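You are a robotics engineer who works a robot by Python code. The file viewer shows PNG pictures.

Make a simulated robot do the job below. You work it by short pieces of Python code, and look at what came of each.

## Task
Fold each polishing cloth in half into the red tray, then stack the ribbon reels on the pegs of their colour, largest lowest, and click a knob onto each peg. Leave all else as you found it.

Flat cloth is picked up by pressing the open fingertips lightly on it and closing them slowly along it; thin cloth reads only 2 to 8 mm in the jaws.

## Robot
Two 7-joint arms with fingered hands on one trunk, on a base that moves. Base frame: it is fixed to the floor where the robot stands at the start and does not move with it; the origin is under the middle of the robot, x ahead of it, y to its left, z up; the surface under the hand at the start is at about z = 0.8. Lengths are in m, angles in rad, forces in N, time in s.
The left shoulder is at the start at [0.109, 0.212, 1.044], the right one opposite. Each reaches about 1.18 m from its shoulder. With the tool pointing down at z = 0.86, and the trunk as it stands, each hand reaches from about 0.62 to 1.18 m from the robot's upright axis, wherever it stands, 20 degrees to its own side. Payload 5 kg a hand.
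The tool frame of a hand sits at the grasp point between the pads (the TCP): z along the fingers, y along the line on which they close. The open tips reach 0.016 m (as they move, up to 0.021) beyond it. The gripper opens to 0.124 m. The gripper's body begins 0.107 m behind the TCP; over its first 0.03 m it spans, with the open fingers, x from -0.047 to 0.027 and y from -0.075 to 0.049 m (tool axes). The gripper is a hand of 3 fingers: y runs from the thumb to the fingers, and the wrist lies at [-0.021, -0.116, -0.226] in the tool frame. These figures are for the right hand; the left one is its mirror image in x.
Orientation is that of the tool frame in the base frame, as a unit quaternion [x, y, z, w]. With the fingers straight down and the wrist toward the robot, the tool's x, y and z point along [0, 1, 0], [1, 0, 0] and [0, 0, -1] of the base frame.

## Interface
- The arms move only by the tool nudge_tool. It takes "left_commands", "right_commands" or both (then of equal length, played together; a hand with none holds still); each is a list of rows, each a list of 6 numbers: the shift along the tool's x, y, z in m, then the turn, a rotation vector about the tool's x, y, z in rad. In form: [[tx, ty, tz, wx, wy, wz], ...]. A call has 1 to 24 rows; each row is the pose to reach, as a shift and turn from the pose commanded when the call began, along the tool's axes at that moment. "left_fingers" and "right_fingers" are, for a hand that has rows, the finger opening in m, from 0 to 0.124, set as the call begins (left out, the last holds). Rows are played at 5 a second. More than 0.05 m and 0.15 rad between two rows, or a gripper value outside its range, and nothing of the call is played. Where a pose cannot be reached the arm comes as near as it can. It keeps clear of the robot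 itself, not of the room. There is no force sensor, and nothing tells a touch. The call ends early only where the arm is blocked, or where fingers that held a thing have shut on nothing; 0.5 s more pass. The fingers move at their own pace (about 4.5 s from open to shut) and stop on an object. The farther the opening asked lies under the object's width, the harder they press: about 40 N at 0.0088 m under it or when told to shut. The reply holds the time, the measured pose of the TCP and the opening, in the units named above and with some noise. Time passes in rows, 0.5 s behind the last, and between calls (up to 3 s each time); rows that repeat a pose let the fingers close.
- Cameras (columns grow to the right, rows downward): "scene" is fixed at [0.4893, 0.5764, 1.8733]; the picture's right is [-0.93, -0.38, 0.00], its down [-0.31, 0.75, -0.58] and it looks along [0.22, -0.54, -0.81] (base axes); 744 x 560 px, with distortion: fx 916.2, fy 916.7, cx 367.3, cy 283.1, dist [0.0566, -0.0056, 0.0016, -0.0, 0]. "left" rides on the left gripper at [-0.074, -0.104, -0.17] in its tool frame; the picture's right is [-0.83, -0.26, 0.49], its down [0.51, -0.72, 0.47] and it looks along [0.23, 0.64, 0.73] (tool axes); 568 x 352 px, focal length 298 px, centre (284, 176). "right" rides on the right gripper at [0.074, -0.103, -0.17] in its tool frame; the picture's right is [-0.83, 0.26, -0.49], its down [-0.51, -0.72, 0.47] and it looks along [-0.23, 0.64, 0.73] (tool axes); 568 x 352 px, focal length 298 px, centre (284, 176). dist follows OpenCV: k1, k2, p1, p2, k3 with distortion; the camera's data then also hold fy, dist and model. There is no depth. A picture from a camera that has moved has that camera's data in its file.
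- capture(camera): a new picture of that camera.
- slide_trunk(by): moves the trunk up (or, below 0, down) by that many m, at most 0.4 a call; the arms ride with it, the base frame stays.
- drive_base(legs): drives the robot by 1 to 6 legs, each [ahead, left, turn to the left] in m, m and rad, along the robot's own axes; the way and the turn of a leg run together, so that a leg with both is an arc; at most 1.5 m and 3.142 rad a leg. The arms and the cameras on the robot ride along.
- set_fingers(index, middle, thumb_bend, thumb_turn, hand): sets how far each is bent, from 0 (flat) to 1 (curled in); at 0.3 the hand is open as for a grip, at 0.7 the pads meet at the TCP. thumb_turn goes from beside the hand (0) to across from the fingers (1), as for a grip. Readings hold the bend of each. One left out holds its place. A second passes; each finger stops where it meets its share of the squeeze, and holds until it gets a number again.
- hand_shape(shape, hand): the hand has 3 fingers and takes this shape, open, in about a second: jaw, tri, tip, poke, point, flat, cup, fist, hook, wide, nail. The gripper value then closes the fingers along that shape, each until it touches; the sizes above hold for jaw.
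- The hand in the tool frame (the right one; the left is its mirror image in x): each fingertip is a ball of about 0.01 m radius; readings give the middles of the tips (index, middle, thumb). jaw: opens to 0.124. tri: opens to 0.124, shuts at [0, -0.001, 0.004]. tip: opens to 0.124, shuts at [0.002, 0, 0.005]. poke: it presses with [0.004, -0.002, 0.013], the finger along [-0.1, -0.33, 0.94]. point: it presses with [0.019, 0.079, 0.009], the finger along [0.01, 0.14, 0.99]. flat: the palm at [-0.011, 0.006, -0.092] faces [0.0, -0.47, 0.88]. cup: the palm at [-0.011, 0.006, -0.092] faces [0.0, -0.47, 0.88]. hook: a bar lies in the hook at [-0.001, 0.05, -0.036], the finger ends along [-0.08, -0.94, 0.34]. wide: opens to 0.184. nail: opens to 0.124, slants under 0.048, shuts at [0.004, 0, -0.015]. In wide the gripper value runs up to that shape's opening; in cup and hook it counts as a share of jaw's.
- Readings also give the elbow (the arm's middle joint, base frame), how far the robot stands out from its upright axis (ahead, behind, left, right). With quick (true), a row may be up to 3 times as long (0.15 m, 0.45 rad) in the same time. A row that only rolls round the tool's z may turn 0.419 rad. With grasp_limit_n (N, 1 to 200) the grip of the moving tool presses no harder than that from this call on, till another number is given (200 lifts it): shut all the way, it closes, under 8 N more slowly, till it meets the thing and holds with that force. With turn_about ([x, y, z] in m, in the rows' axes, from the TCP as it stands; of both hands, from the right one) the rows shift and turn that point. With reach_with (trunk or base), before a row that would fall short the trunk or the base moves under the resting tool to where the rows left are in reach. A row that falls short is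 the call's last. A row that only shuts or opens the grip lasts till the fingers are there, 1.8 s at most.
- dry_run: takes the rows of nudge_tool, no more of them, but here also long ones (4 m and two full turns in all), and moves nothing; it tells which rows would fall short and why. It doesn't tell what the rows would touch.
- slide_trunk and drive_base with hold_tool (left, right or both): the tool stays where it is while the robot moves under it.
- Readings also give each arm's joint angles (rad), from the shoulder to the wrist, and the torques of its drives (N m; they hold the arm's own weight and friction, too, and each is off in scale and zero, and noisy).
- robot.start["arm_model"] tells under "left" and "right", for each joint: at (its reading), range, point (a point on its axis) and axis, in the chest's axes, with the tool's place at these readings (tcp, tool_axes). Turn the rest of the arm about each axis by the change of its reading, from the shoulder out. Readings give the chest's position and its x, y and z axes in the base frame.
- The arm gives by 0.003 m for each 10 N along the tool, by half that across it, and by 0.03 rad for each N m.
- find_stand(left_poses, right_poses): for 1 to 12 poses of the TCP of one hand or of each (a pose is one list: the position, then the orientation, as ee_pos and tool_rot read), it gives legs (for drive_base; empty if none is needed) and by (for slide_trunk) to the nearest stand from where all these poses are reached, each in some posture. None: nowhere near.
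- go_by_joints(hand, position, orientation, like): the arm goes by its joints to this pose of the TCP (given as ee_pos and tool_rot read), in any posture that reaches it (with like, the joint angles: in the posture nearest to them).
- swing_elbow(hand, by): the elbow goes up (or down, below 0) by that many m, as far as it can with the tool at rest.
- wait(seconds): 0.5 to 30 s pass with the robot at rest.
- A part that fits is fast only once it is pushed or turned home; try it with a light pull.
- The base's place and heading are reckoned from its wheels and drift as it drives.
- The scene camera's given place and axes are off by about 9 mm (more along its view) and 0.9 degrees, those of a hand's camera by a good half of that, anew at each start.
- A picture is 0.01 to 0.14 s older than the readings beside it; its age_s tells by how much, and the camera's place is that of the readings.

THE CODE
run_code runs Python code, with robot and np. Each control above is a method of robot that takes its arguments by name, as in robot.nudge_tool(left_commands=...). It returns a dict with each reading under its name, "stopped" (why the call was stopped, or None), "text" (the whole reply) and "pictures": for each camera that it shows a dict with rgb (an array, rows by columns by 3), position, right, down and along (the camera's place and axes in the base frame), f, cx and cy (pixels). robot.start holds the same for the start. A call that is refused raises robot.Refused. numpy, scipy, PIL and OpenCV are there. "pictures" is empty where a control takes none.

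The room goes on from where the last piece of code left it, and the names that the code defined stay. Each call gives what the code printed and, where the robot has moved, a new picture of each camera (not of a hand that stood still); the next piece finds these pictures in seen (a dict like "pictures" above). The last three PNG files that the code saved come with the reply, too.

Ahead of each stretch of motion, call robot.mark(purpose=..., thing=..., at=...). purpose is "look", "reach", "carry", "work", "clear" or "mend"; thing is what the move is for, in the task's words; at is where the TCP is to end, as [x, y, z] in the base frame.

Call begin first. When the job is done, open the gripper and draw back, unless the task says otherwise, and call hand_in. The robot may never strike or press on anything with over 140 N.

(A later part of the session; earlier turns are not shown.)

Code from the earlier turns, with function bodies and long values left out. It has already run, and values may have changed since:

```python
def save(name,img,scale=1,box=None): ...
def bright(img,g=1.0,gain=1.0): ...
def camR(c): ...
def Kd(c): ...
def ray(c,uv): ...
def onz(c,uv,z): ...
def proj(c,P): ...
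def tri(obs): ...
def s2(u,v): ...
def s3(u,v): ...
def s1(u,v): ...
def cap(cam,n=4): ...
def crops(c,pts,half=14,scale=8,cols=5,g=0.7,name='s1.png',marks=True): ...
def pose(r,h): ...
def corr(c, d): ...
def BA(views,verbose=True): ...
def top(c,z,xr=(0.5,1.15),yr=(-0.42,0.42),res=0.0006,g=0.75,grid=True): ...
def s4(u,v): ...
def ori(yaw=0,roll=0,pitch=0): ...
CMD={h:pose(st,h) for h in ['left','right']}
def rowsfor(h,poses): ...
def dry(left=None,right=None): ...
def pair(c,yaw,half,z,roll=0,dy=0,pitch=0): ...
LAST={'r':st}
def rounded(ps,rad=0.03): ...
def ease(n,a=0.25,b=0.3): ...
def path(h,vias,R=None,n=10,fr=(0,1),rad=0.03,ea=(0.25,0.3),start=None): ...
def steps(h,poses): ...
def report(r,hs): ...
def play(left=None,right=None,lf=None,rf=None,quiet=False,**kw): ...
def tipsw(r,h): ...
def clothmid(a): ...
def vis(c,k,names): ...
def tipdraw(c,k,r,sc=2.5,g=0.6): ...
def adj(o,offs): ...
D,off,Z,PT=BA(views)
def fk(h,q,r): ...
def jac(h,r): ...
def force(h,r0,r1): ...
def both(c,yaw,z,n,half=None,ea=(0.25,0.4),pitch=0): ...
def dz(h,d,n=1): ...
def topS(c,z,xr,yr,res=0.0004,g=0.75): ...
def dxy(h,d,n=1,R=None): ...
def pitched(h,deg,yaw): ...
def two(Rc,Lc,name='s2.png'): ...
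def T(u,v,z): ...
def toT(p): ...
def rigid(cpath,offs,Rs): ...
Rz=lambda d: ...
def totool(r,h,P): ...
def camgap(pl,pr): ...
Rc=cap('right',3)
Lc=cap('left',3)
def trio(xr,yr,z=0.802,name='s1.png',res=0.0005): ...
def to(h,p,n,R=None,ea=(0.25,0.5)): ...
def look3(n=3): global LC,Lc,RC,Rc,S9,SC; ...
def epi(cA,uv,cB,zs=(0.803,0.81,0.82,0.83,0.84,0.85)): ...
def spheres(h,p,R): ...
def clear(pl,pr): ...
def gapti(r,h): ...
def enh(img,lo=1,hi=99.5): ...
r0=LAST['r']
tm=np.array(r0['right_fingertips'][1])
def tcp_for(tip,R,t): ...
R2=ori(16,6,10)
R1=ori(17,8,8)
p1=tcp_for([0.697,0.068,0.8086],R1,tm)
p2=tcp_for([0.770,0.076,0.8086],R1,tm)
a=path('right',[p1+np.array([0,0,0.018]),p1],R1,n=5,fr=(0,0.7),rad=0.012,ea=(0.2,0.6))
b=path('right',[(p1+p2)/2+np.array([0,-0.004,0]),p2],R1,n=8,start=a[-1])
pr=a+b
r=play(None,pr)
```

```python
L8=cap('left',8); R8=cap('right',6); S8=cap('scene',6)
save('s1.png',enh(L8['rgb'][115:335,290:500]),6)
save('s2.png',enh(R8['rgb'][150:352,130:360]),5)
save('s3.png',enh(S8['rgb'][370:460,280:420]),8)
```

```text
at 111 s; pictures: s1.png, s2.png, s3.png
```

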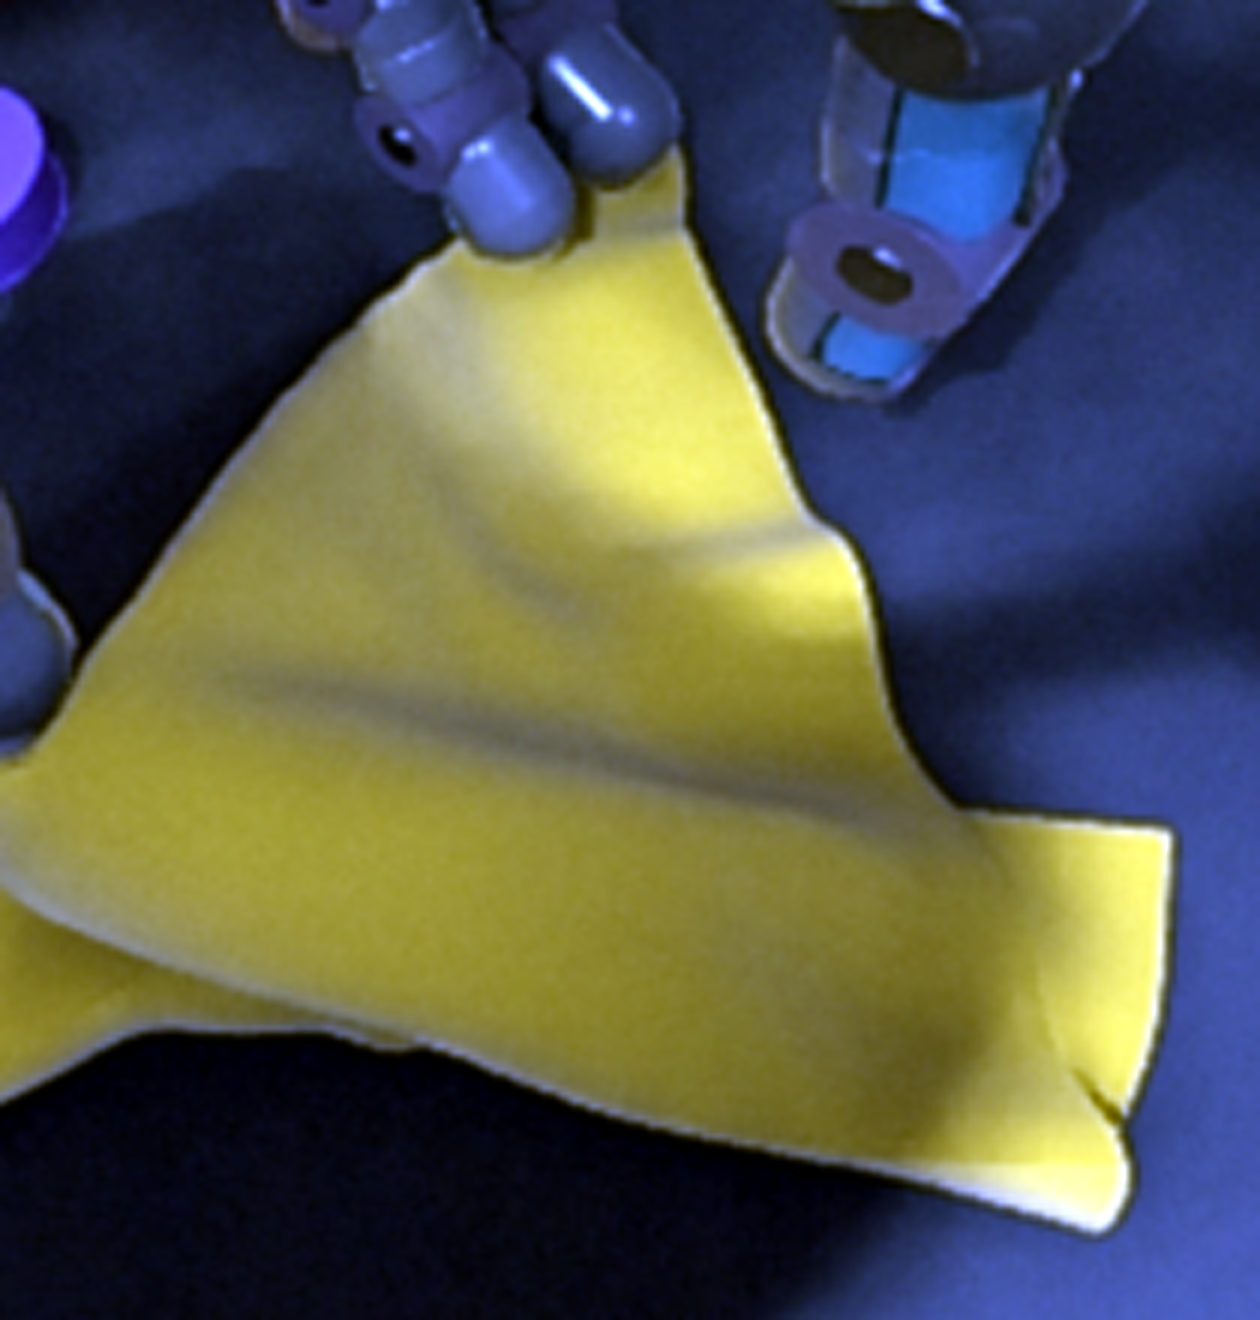

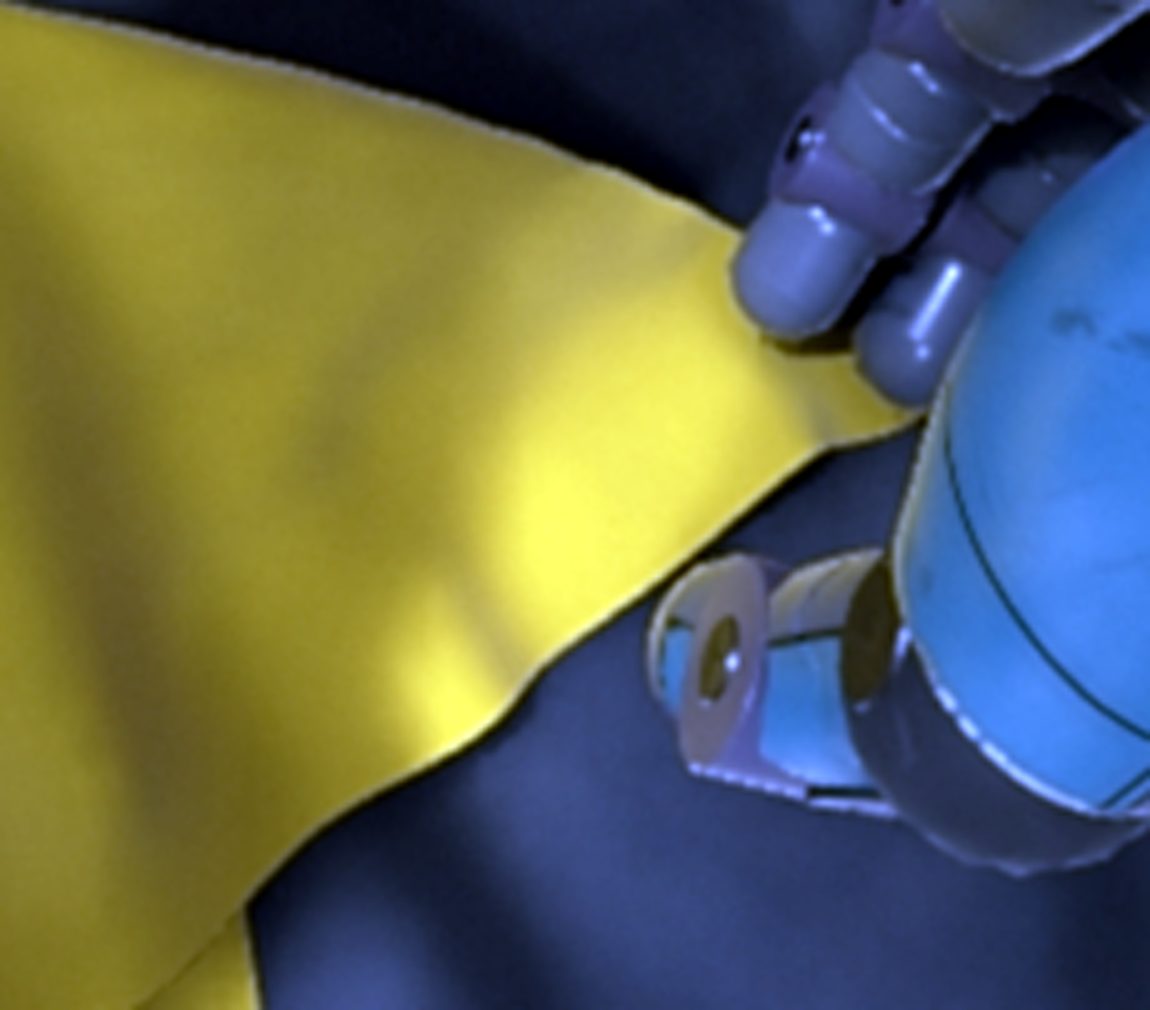

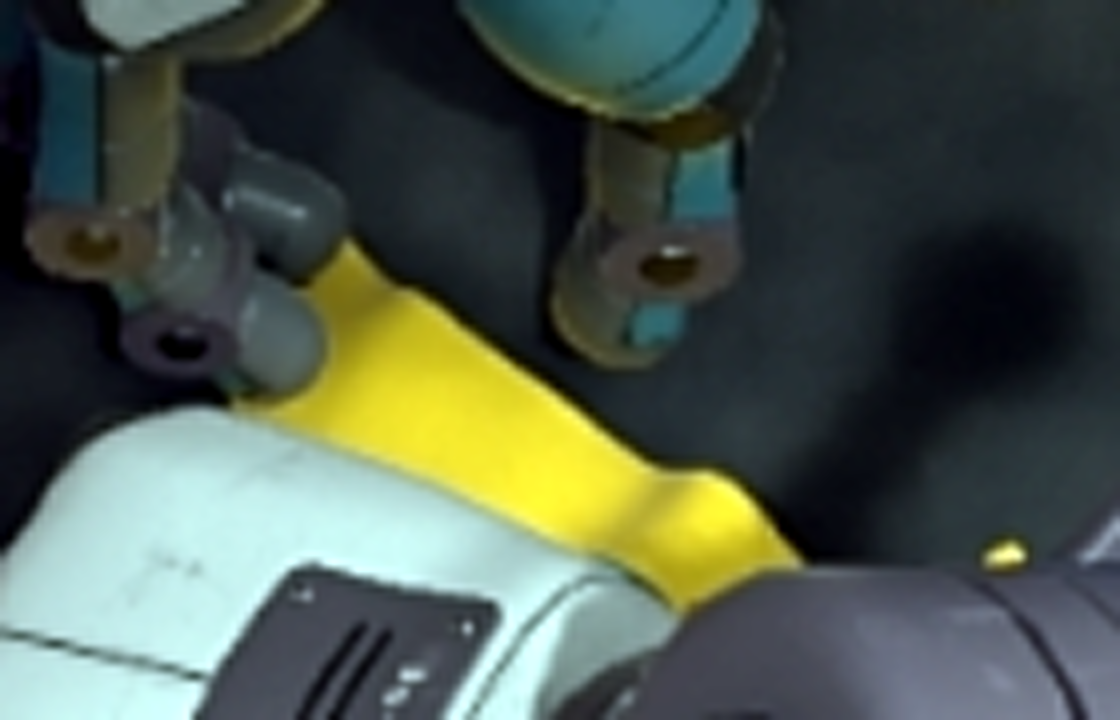

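```python
LC8=corr(L8,D['left']);RC8=corr(R8,D['right']);SC8=corr(S8,D['scene'])
zl=lambda u,v:(290+(u+0.5)/6-0.5,115+(v+0.5)/6-0.5)
zr=lambda u,v:(130+(u+0.5)/5-0.5,150+(v+0.5)/5-0.5)
zs=lambda u,v:(280+(u+0.5)/8-0.5,370+(v+0.5)/8-0.5)
for l,rr,s in [((688,230),(822,450),(405,287)),((807,517),(540,668),(660,470)),((850,545),(495,722),(722,475)),((955,805),(248,905),None)]:
    o=[(LC8,zl(*l)),(RC8,zr(*rr))]+([(SC8,zs(*s))] if s else [])
    print(tri(o))
E=[(1175,830,.802),(1165,1010,.802),(1125,1120,.802),(1085,1195,.803),(1100,1232,.809),(1132,1170,.815),(1110,1120,.813),(1050,1020,.807),(1000,870,.804),(955,805,.804),(890,720,.803),(860,560,.808),(807,517,.803),(688,230,.806),(680,150,.803)]
P=np.array([onz(LC8,zl(u,v),z) for u,v,z in E]); s=np.r_[0,np.cumsum(np.linalg.norm(np.diff(P,axis=0),axis=1))]
for p,k in zip(P,s): print(p.round(4),round(k,4))
```

```text
(array([0.7471, 0.0774, 0.8097]), [np.float64(0.0006979417806923907), np.float64(0.0003530646934413589), np.float64(0.0007952986386049721)])
(array([0.698 , 0.0894, 0.8042]), [np.float64(0.0008184854554704423), np.float64(0.0005486386502015843), np.float64(0.000622588826077467)])
(array([0.6874, 0.0901, 0.8128]), [np.float64(0.0004616166226631961), np.float64(0.0007748494784666551), np.float64(0.000776768225214559)])
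(array([0.656 , 0.0978, 0.7993]), [np.float64(0.0004982717336765533), np.float64(0.000498271733676662)])
[0.6413 0.0789 0.802 ] 0.0
[0.6245 0.0935 0.802 ] 0.0221
[0.6164 0.1048 0.802 ] 0.0361
[0.6114 0.1136 0.803 ] 0.0463
[0.6072 0.1157 0.809 ] 0.0539
[0.6104 0.1103 0.815 ] 0.0626
[0.6156 0.1085 0.813 ] 0.0684
[0.6277 0.1059 0.807 ] 0.0823
[0.6452 0.0991 0.804 ] 0.1013
[0.6543 0.0986 0.804 ] 0.1104
[0.6677 0.0982 0.803 ] 0.1238
[0.6869 0.0894 0.808 ] 0.1455
[0.6982 0.0898 0.803 ] 0.1578
[0.7488 0.0766 0.806 ] 0.2102
[0.7656 0.0679 0.803 ] 0.2294
at 111 s; pictures: none, as the robot has not moved
```

```python
p,R_=CMD['right']
pr=to('right',p+np.array([0.027,-0.020,0]),6)
pl=to('left',np.array([0.716,0.210,0.838]),6,R=ori(-10,-25,0))
# then the right hand lifts off and comes over the middle of the edge
Rg=ori(-8,4,0)
pr2=path('right',[pr[-1][0]+np.array([-0.004,0.002,0.028]),np.array([0.700,0.104,0.836])],Rg,n=7,fr=(0.15,1),rad=0.015,start=pr[-1])
pr=pr+pr2; pl=pl+[pl[-1]]*len(pr2)
print(steps('right',pr),steps('left',pl),dry(pl,pr),clear(pl,pr),camgap(pl,pr))
print(clear([pl[-1]],[(np.array([0.700,0.108,0.812]),Rg)]))
```

```text
(np.float64(0.018980311543201372), 0.10770450994248902) (np.float64(0.011488955307420909), 0.08301406513275204) every row is in reach
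left fingertips at the last pose, as now bent (base frame): [[0.715, 0.2, 0.838], [0.736, 0.22, 0.829], [0.717, 0.217, 0.834]]
right fingertips at the last pose, as now bent (base frame): [[0.728, 0.109, 0.831], [0.726, 0.086, 0.829], [0.672, 0.108, 0.833]] (np.float64(0.0181), 12, 0, 0) 0.05409849224943644
(np.float64(0.025), 0, 0, 0)
at 111 s; pictures: scene
```

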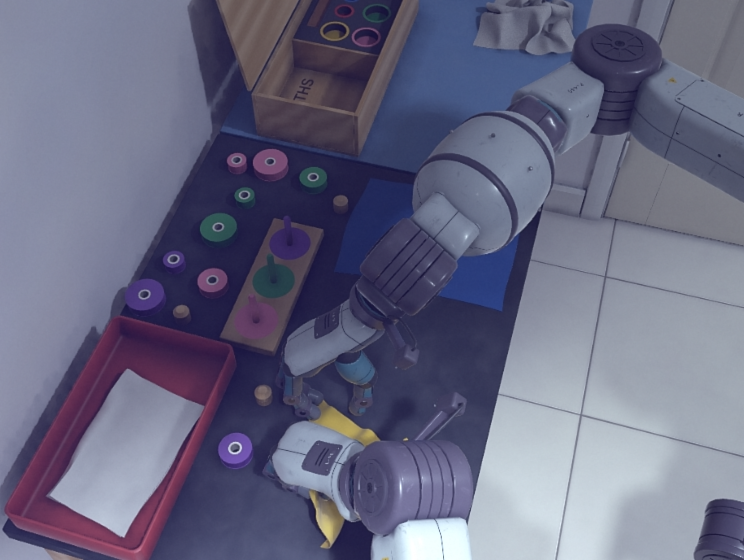

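```python
pr=to('right',p+np.array([0.027,-0.020,0]),6)
pl=to('left',np.array([0.716,0.210,0.838]),6,R=ori(-12,-28,0))
Rg=ori(-5,4,0)
pr2=path('right',[pr[-1][0]+np.array([-0.004,0.002,0.028]),np.array([0.700,0.104,0.836])],Rg,n=7,fr=(0.15,1),rad=0.015,start=pr[-1])
pr=pr+pr2; pl=pl+[pl[-1]]*len(pr2)
print(clear(pl,pr))
robot.mark(purpose='work',thing='yellow polishing cloth',at=[0.700,0.104,0.836])
r=play(pl,pr)
look3(4)
trio((0.58,0.86),(0.0,0.30),z=0.803,res=0.0005)
two(Rc,Lc)
```

```text
(np.float64(0.0375), 12, 0, 0)
t 114.5 stopped None
left pos [0.7164 0.2096 0.8375] err mm [ 0.4 -0.4 -0.5] rot err [0.002 0.002 0.003] w 0.001
   tips [[-0.0088, 0.0003, 0.0037], [0.0157, 0.0194, 0.0011], [0.0076, -0.0006, 0.0002]] bend [0.71, 0.66, 0.72, 1.0] tq [30.06, 13.65, 20.71, 3.28, 0.07, 1.46, -0.07]
right pos [0.7004 0.1045 0.8358] err mm [ 0.4  0.5 -0.2] rot err [ 0.004  0.    -0.003] w 0.037
   tips [[0.0087, 0.0274, 0.0046], [-0.0147, 0.0283, 0.0047], [0.0001, -0.029, 0.002]] bend [0.59, 0.58, 0.58, 1.0] tq [40.07, 2.06, 19.44, 0.53, -1.15, -0.09, 0.34]
at 114 s; pictures: scene, right, left, s1.png, s2.png
```

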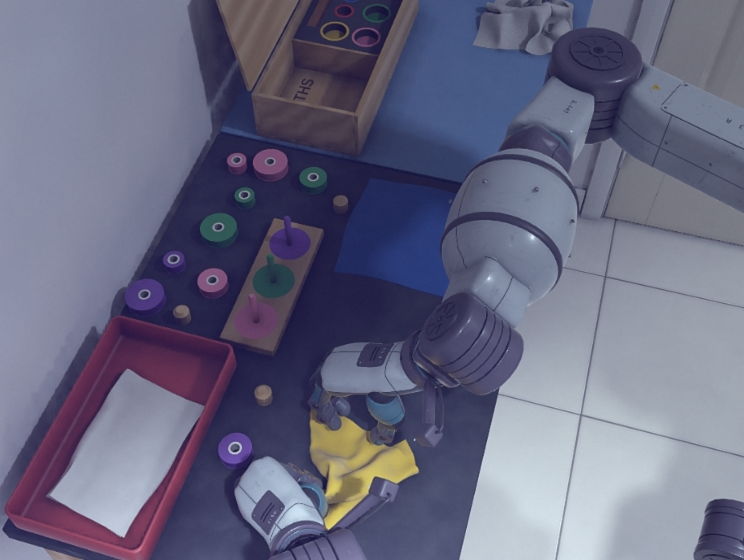

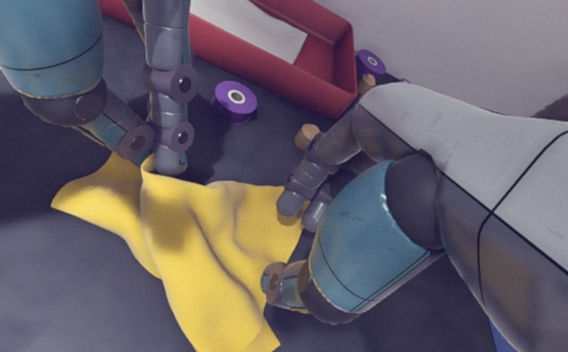

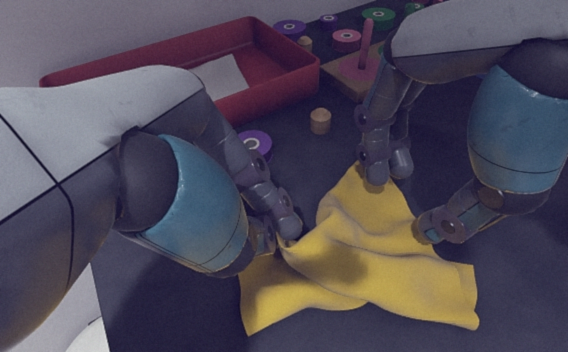

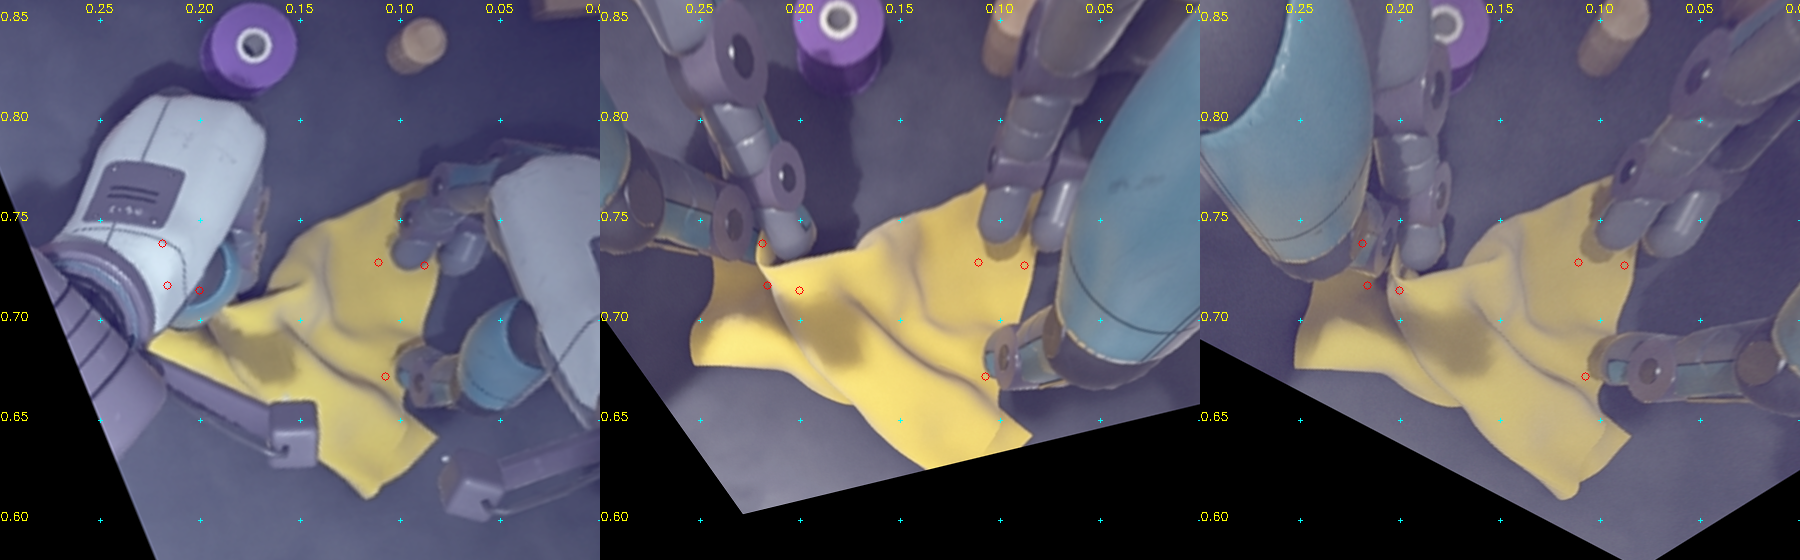

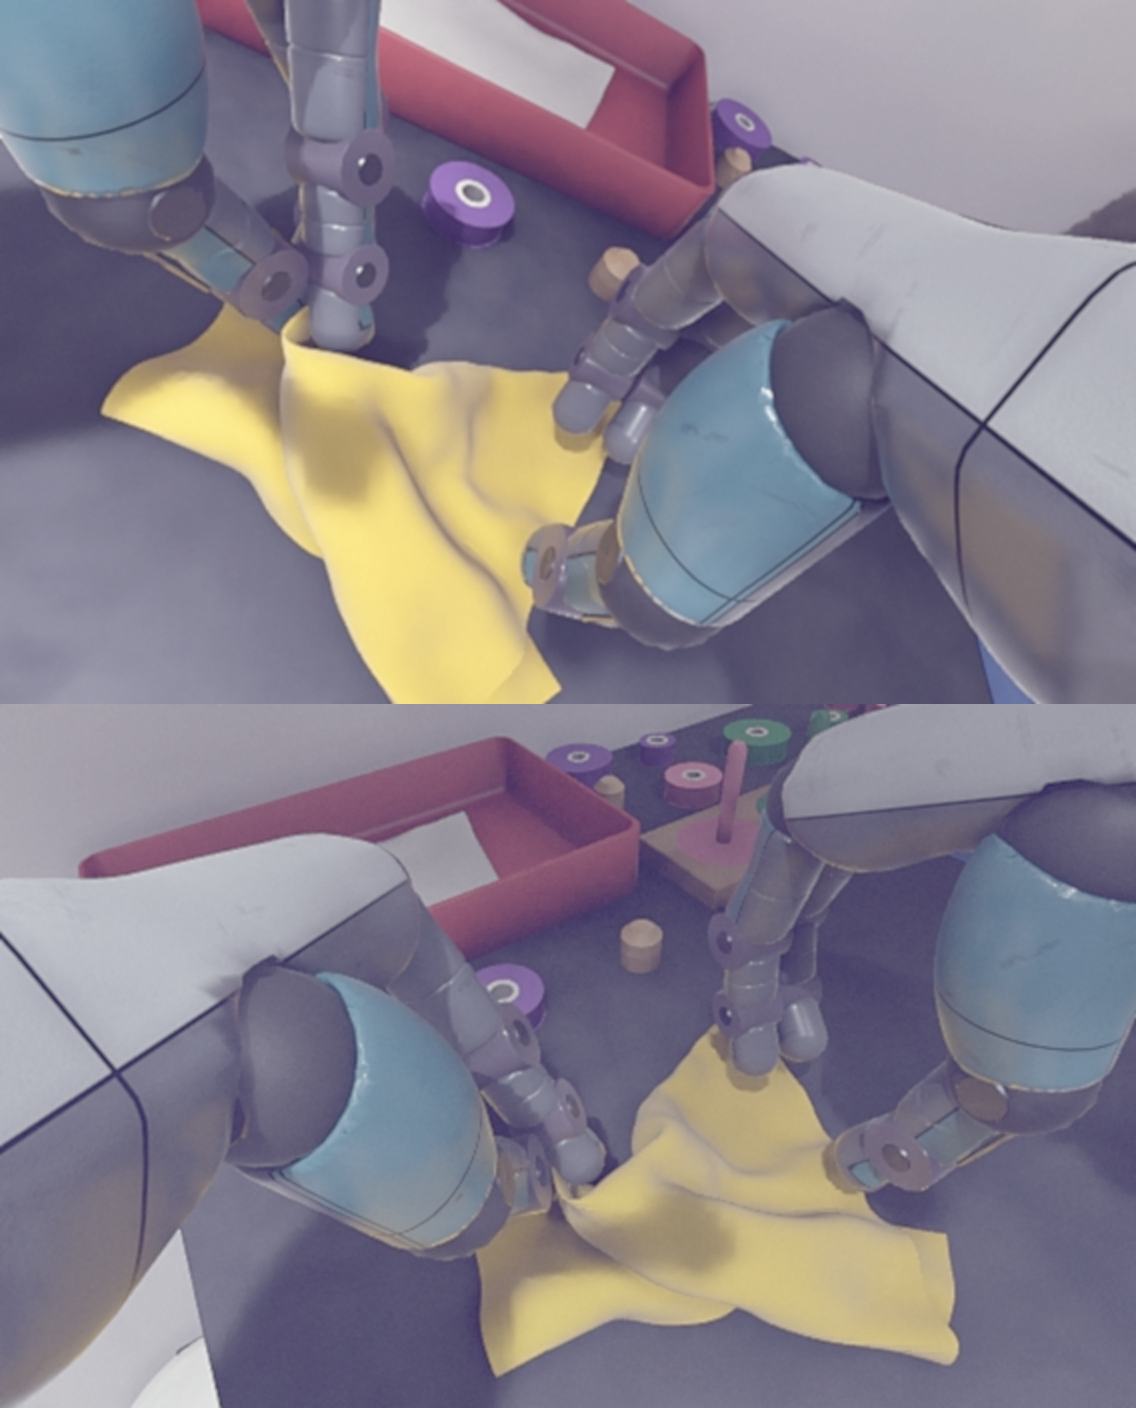

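```python
r0=LAST['r']
Rg=ori(-7,2,1.5)
pg=np.array([0.6735,0.1225,0.8135])
pr=path('right',[pg+np.array([0.002,-0.001,0.016]),pg],Rg,n=6,fr=(0,0.6),rad=0.01,ea=(0.2,0.7))
print(clear([CMD['left']]*len(pr),pr))
if clear([CMD['left']]*len(pr),pr)[0]>0.012:
    robot.mark(purpose='reach',thing='yellow polishing cloth',at=pg.round(3).tolist())
    r=play(None,pr,rf=0.03)
    print(force('right',r0,r)); print(tipsw(r,'right'))
    look3(4)
    trio((0.58,0.82),(0.03,0.27),z=0.803,res=0.0004)
    two(Rc,Lc)
```

```text
(np.float64(0.0223), 2, 0, 0)
t 116.0 stopped None
right pos [0.6741 0.1225 0.8146] err mm [0.6 0.  1.1] rot err [ 0.    -0.001  0.001] w 0.029
   tips [[0.0084, 0.0232, 0.0051], [-0.0155, 0.024, 0.0048], [-0.0001, -0.0269, 0.0045]] bend [0.61, 0.61, 0.6, 1.0] tq [37.7, 0.89, 16.89, 2.32, -0.73, -0.16, 0.34]
[ 1.4382 -0.6512  3.6813]
[[0.698  0.1283 0.8092]
 [0.696  0.1044 0.8087]
 [0.6473 0.1258 0.8108]]
at 116 s; pictures: scene, right, s1.png, s2.png
```

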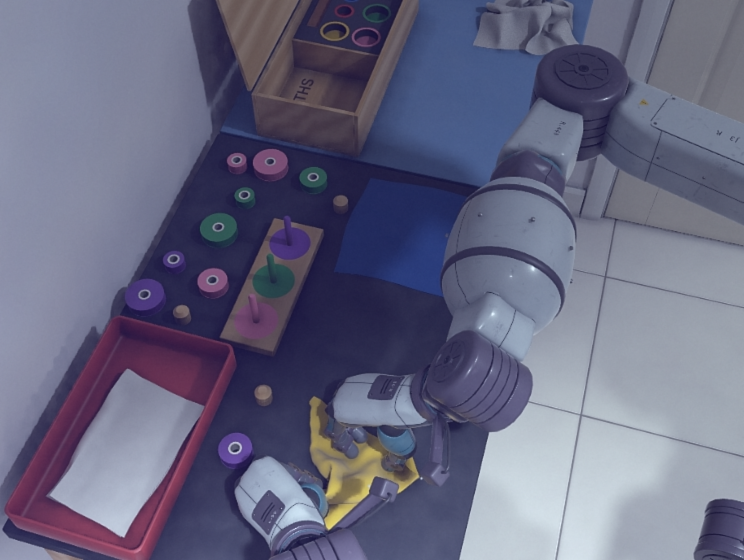

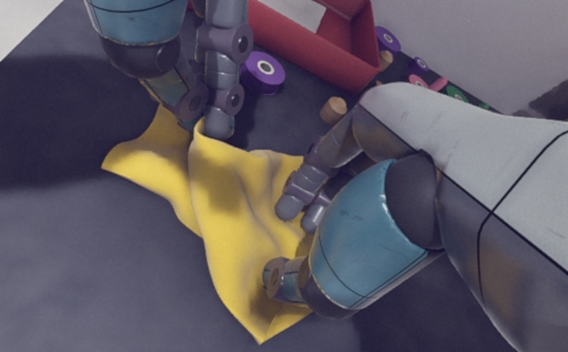

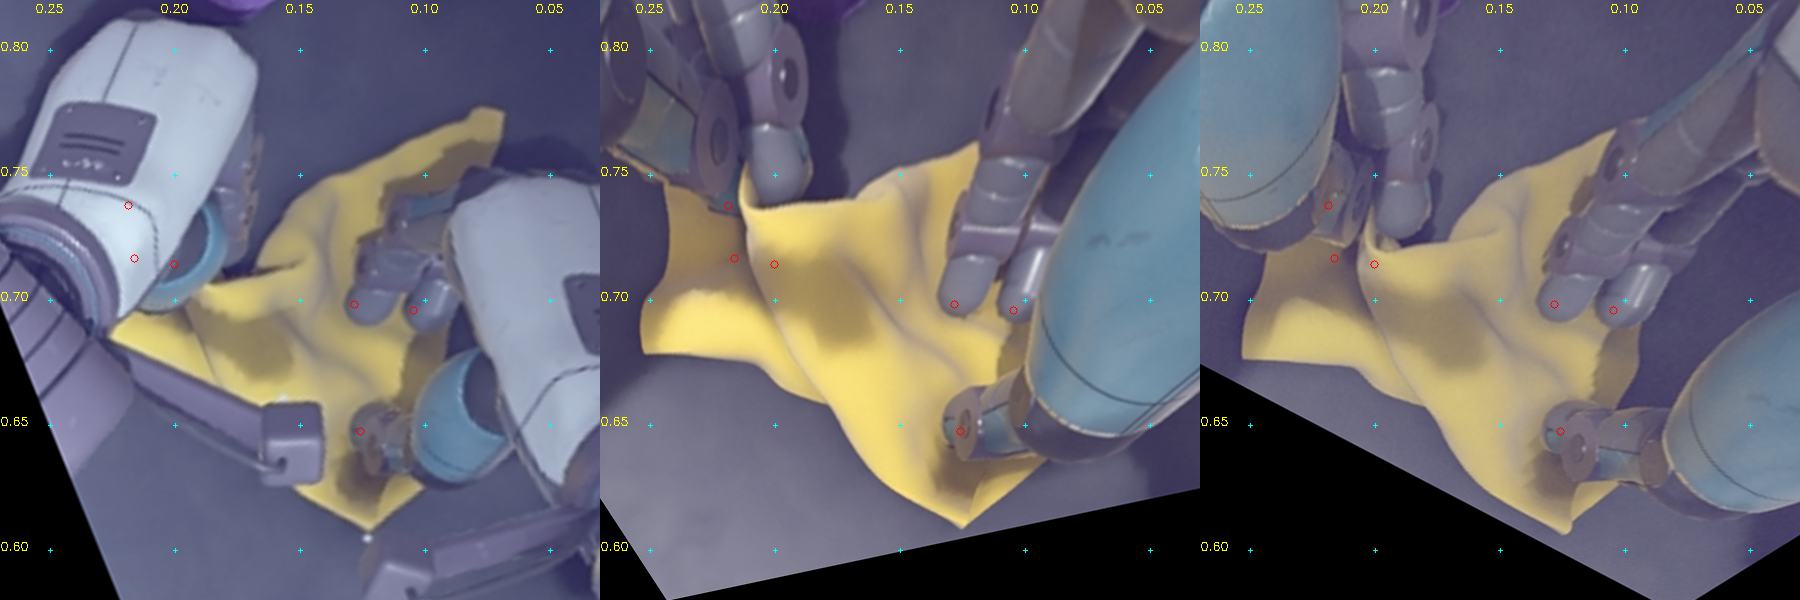

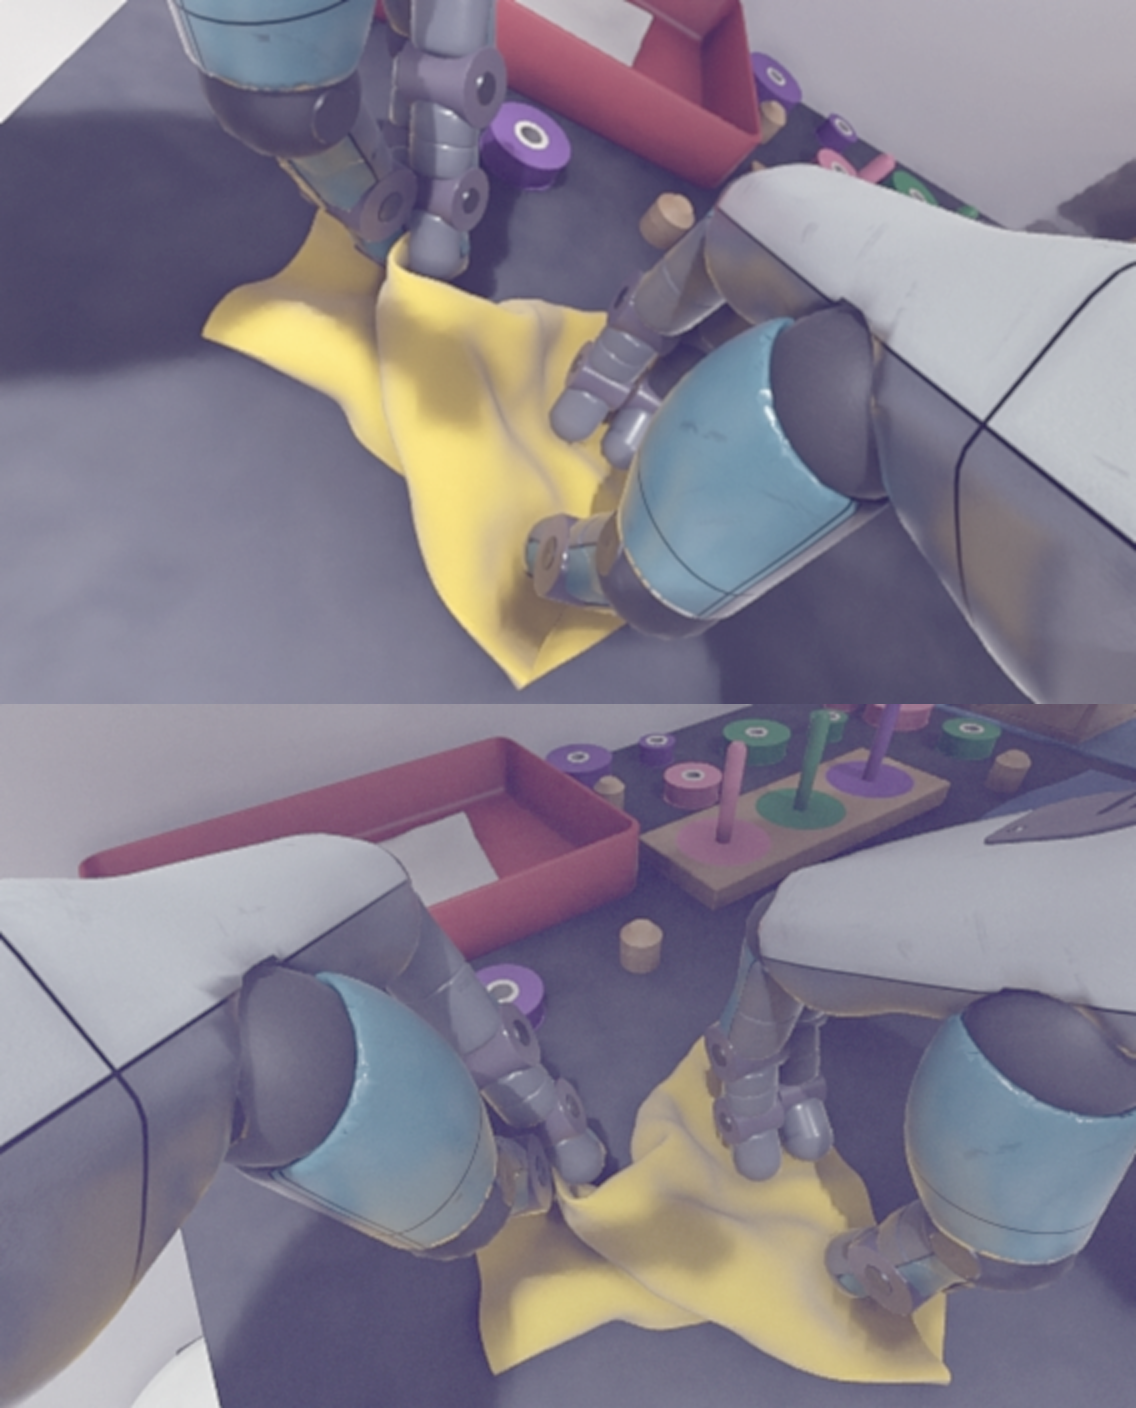

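```python
pg2=np.array([0.6605,0.1245,0.8138])
Rg=ori(-7,2,1.5)
pr=[(pg+np.array([-0.001,0,0.007]),Rg),((pg+pg2)/2+np.array([0,0,0.011]),Rg),(pg2+np.array([0.001,0,0.008]),Rg),(pg2+np.array([0,0,0.003]),Rg),(pg2,Rg)]
print(clear([CMD['left']]*len(pr),pr))
robot.mark(purpose='reach',thing='yellow polishing cloth',at=pg2.round(3).tolist())
r=play(None,pr)
print(force('right',r0,r)); print(tipsw(r,'right'))
look3(4)
trio((0.58,0.82),(0.03,0.27),z=0.803,res=0.0004)
two(Rc,Lc)
```

```text
(np.float64(0.0259), 0, 0, 0)
t 117.2 stopped None
right pos [0.6612 0.1247 0.8144] err mm [0.7 0.2 0.6] rot err [-0.001  0.     0.003] w 0.03
   tips [[0.0079, 0.0248, 0.0048], [-0.0155, 0.024, 0.0048], [-0.0001, -0.0269, 0.0045]] bend [0.6, 0.61, 0.6, 1.0] tq [38.64, 2.43, 17.43, 2.02, -0.82, 0.17, 0.28]
[1.238  1.182  2.1911]
[[0.6867 0.1298 0.8092]
 [0.6831 0.1067 0.8085]
 [0.6344 0.1279 0.8106]]
at 117 s; pictures: scene, right, s1.png, s2.png
```

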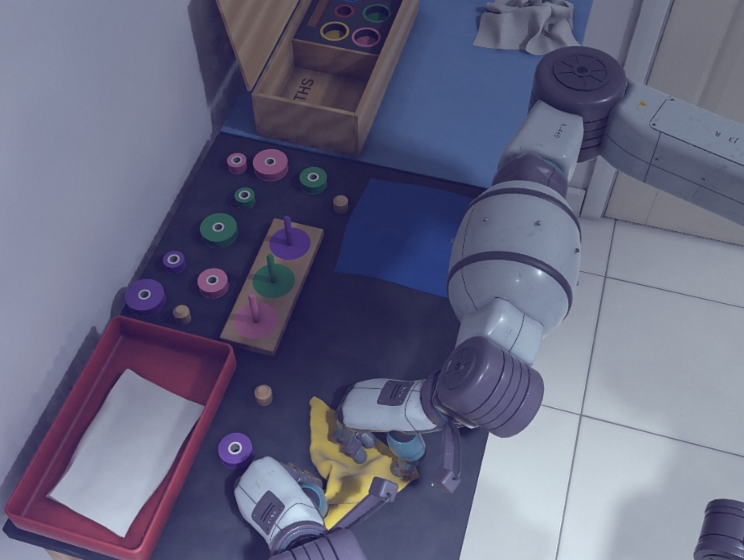

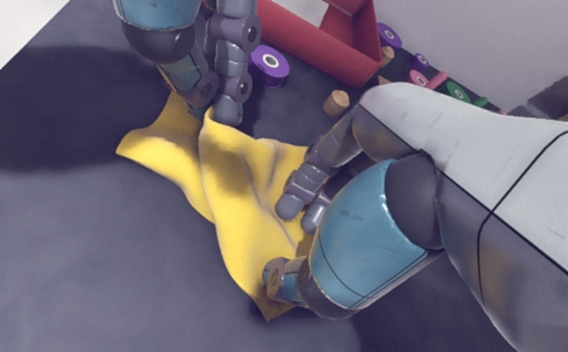

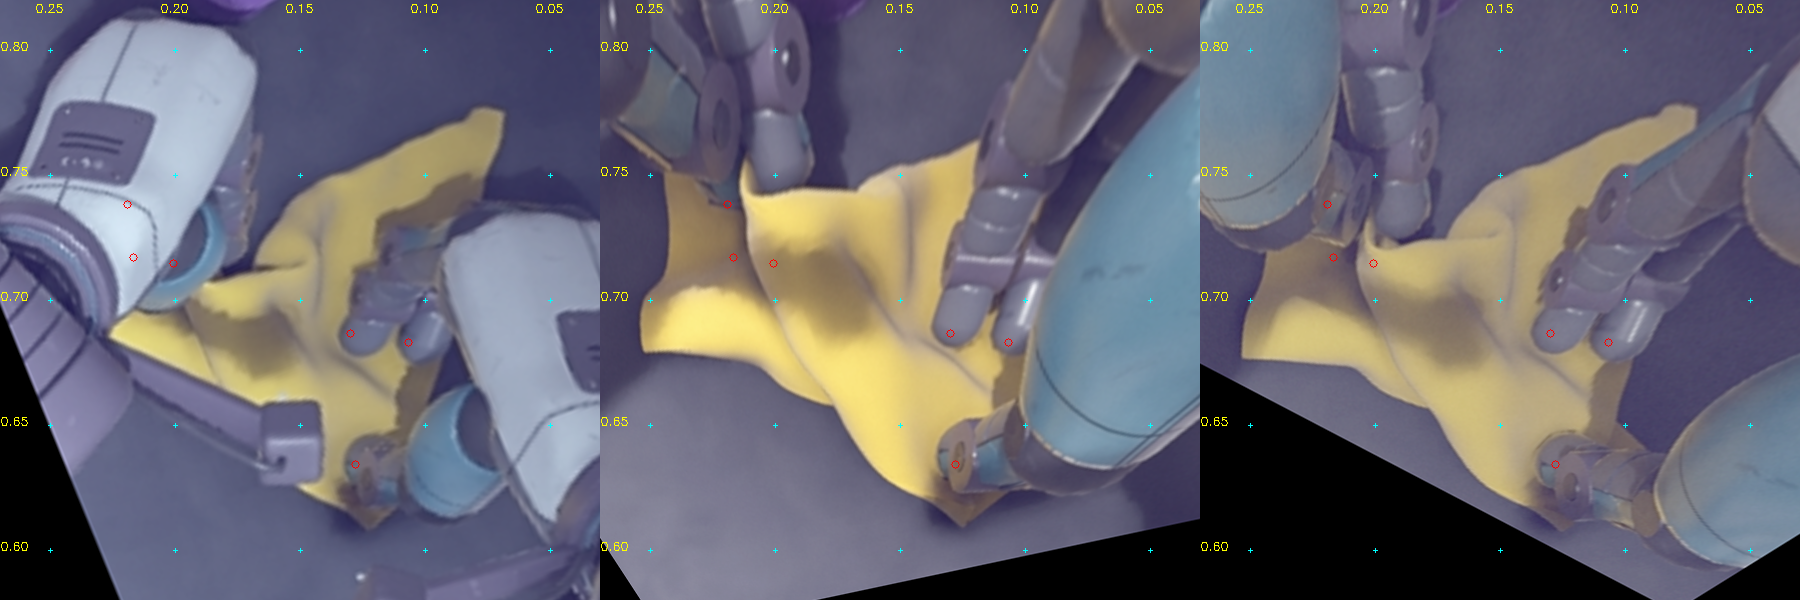

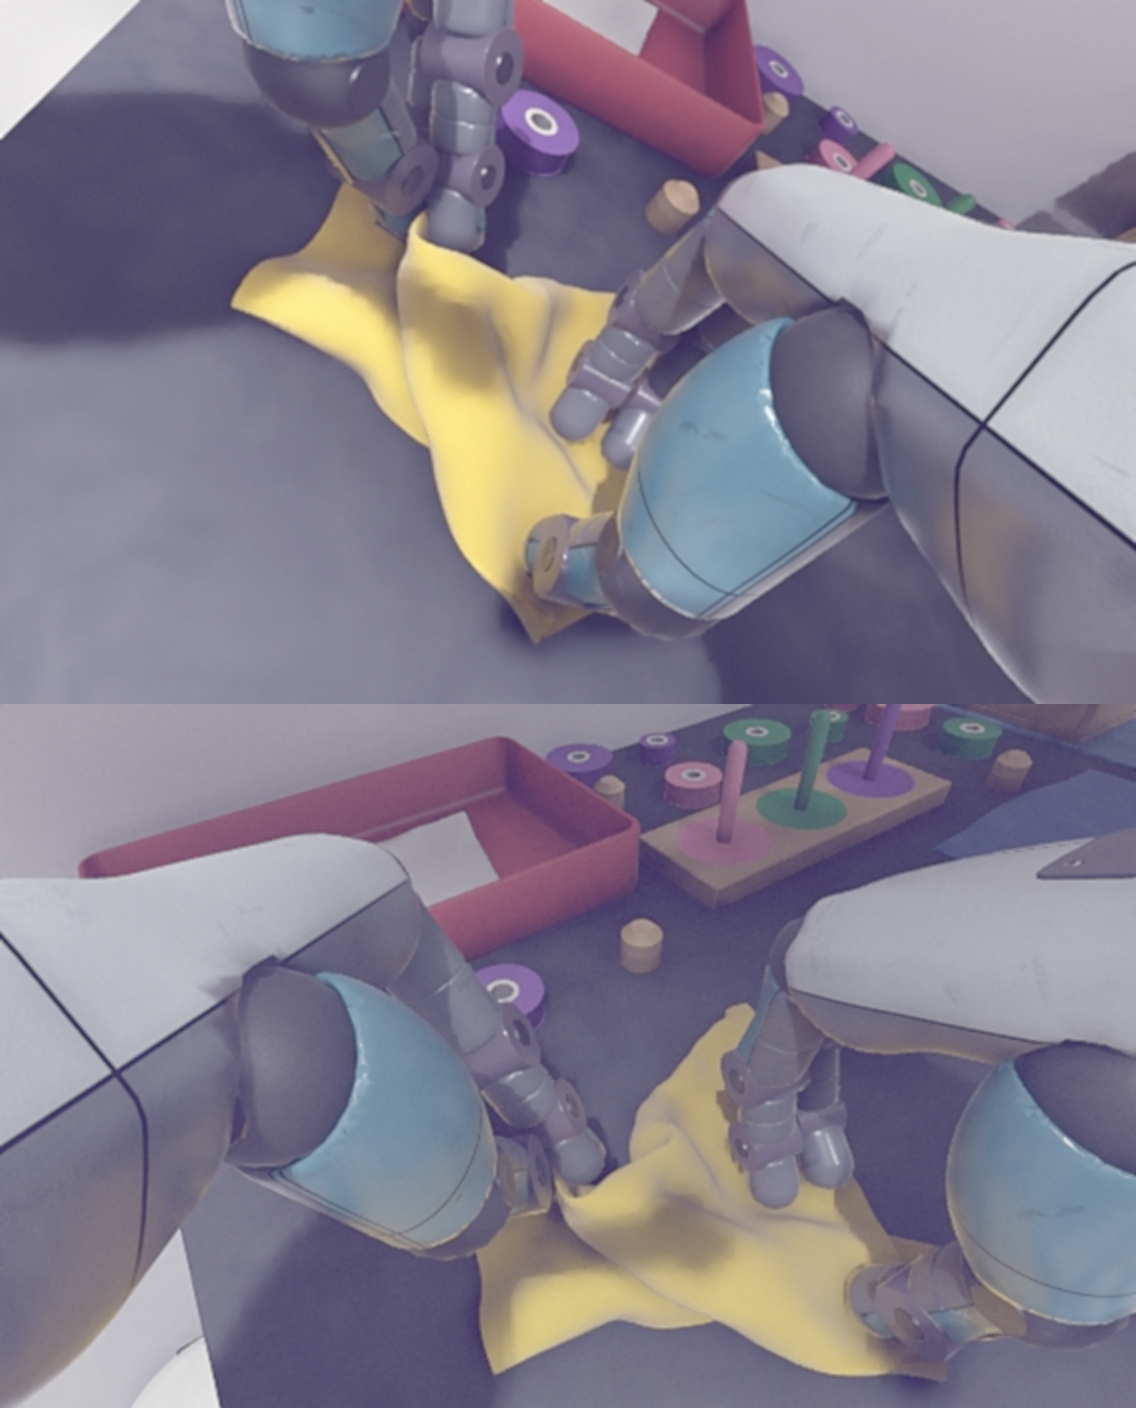

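```python
f=np.array([np.cos(np.radians(-7)),np.sin(np.radians(-7)),0])
pr=[(pg2-f*d+np.array([0,0,-0.0005]),Rg) for d in [0.003,0.006,0.009,0.012,0.0145,0.016,0.0162,0.0164]]
robot.mark(purpose='reach',thing='yellow polishing cloth',at=pr[-1][0].round(3).tolist())
r=play(None,pr,rf=0.0)
print(force('right',r0,r)); print(tipsw(r,'right'),gapti(r,'right'))
look3(4)
trio((0.58,0.82),(0.03,0.27),z=0.803,res=0.0004)
two(Rc,Lc)
```

```text
t 119.2 stopped None
right pos [0.6449 0.1267 0.815 ] err mm [0.7 0.2 1.7] rot err [ 0.    -0.001  0.001] w 0.001
   tips [[0.0088, 0.011, 0.0057], [-0.0163, 0.0219, 0.0037], [-0.0001, -0.0077, 0.0039]] bend [0.67, 0.62, 0.7, 1.0] tq [35.74, 1.93, 16.1, 1.98, -0.5, -0.06, 0.25]
[0.842  0.0231 6.6247]
[[0.6568 0.1343 0.8093]
 [0.6646 0.1081 0.8102]
 [0.6372 0.1277 0.8113]] (np.float64(0.0208), np.float64(0.0337))
at 119 s; pictures: scene, right, s1.png, s2.png
```

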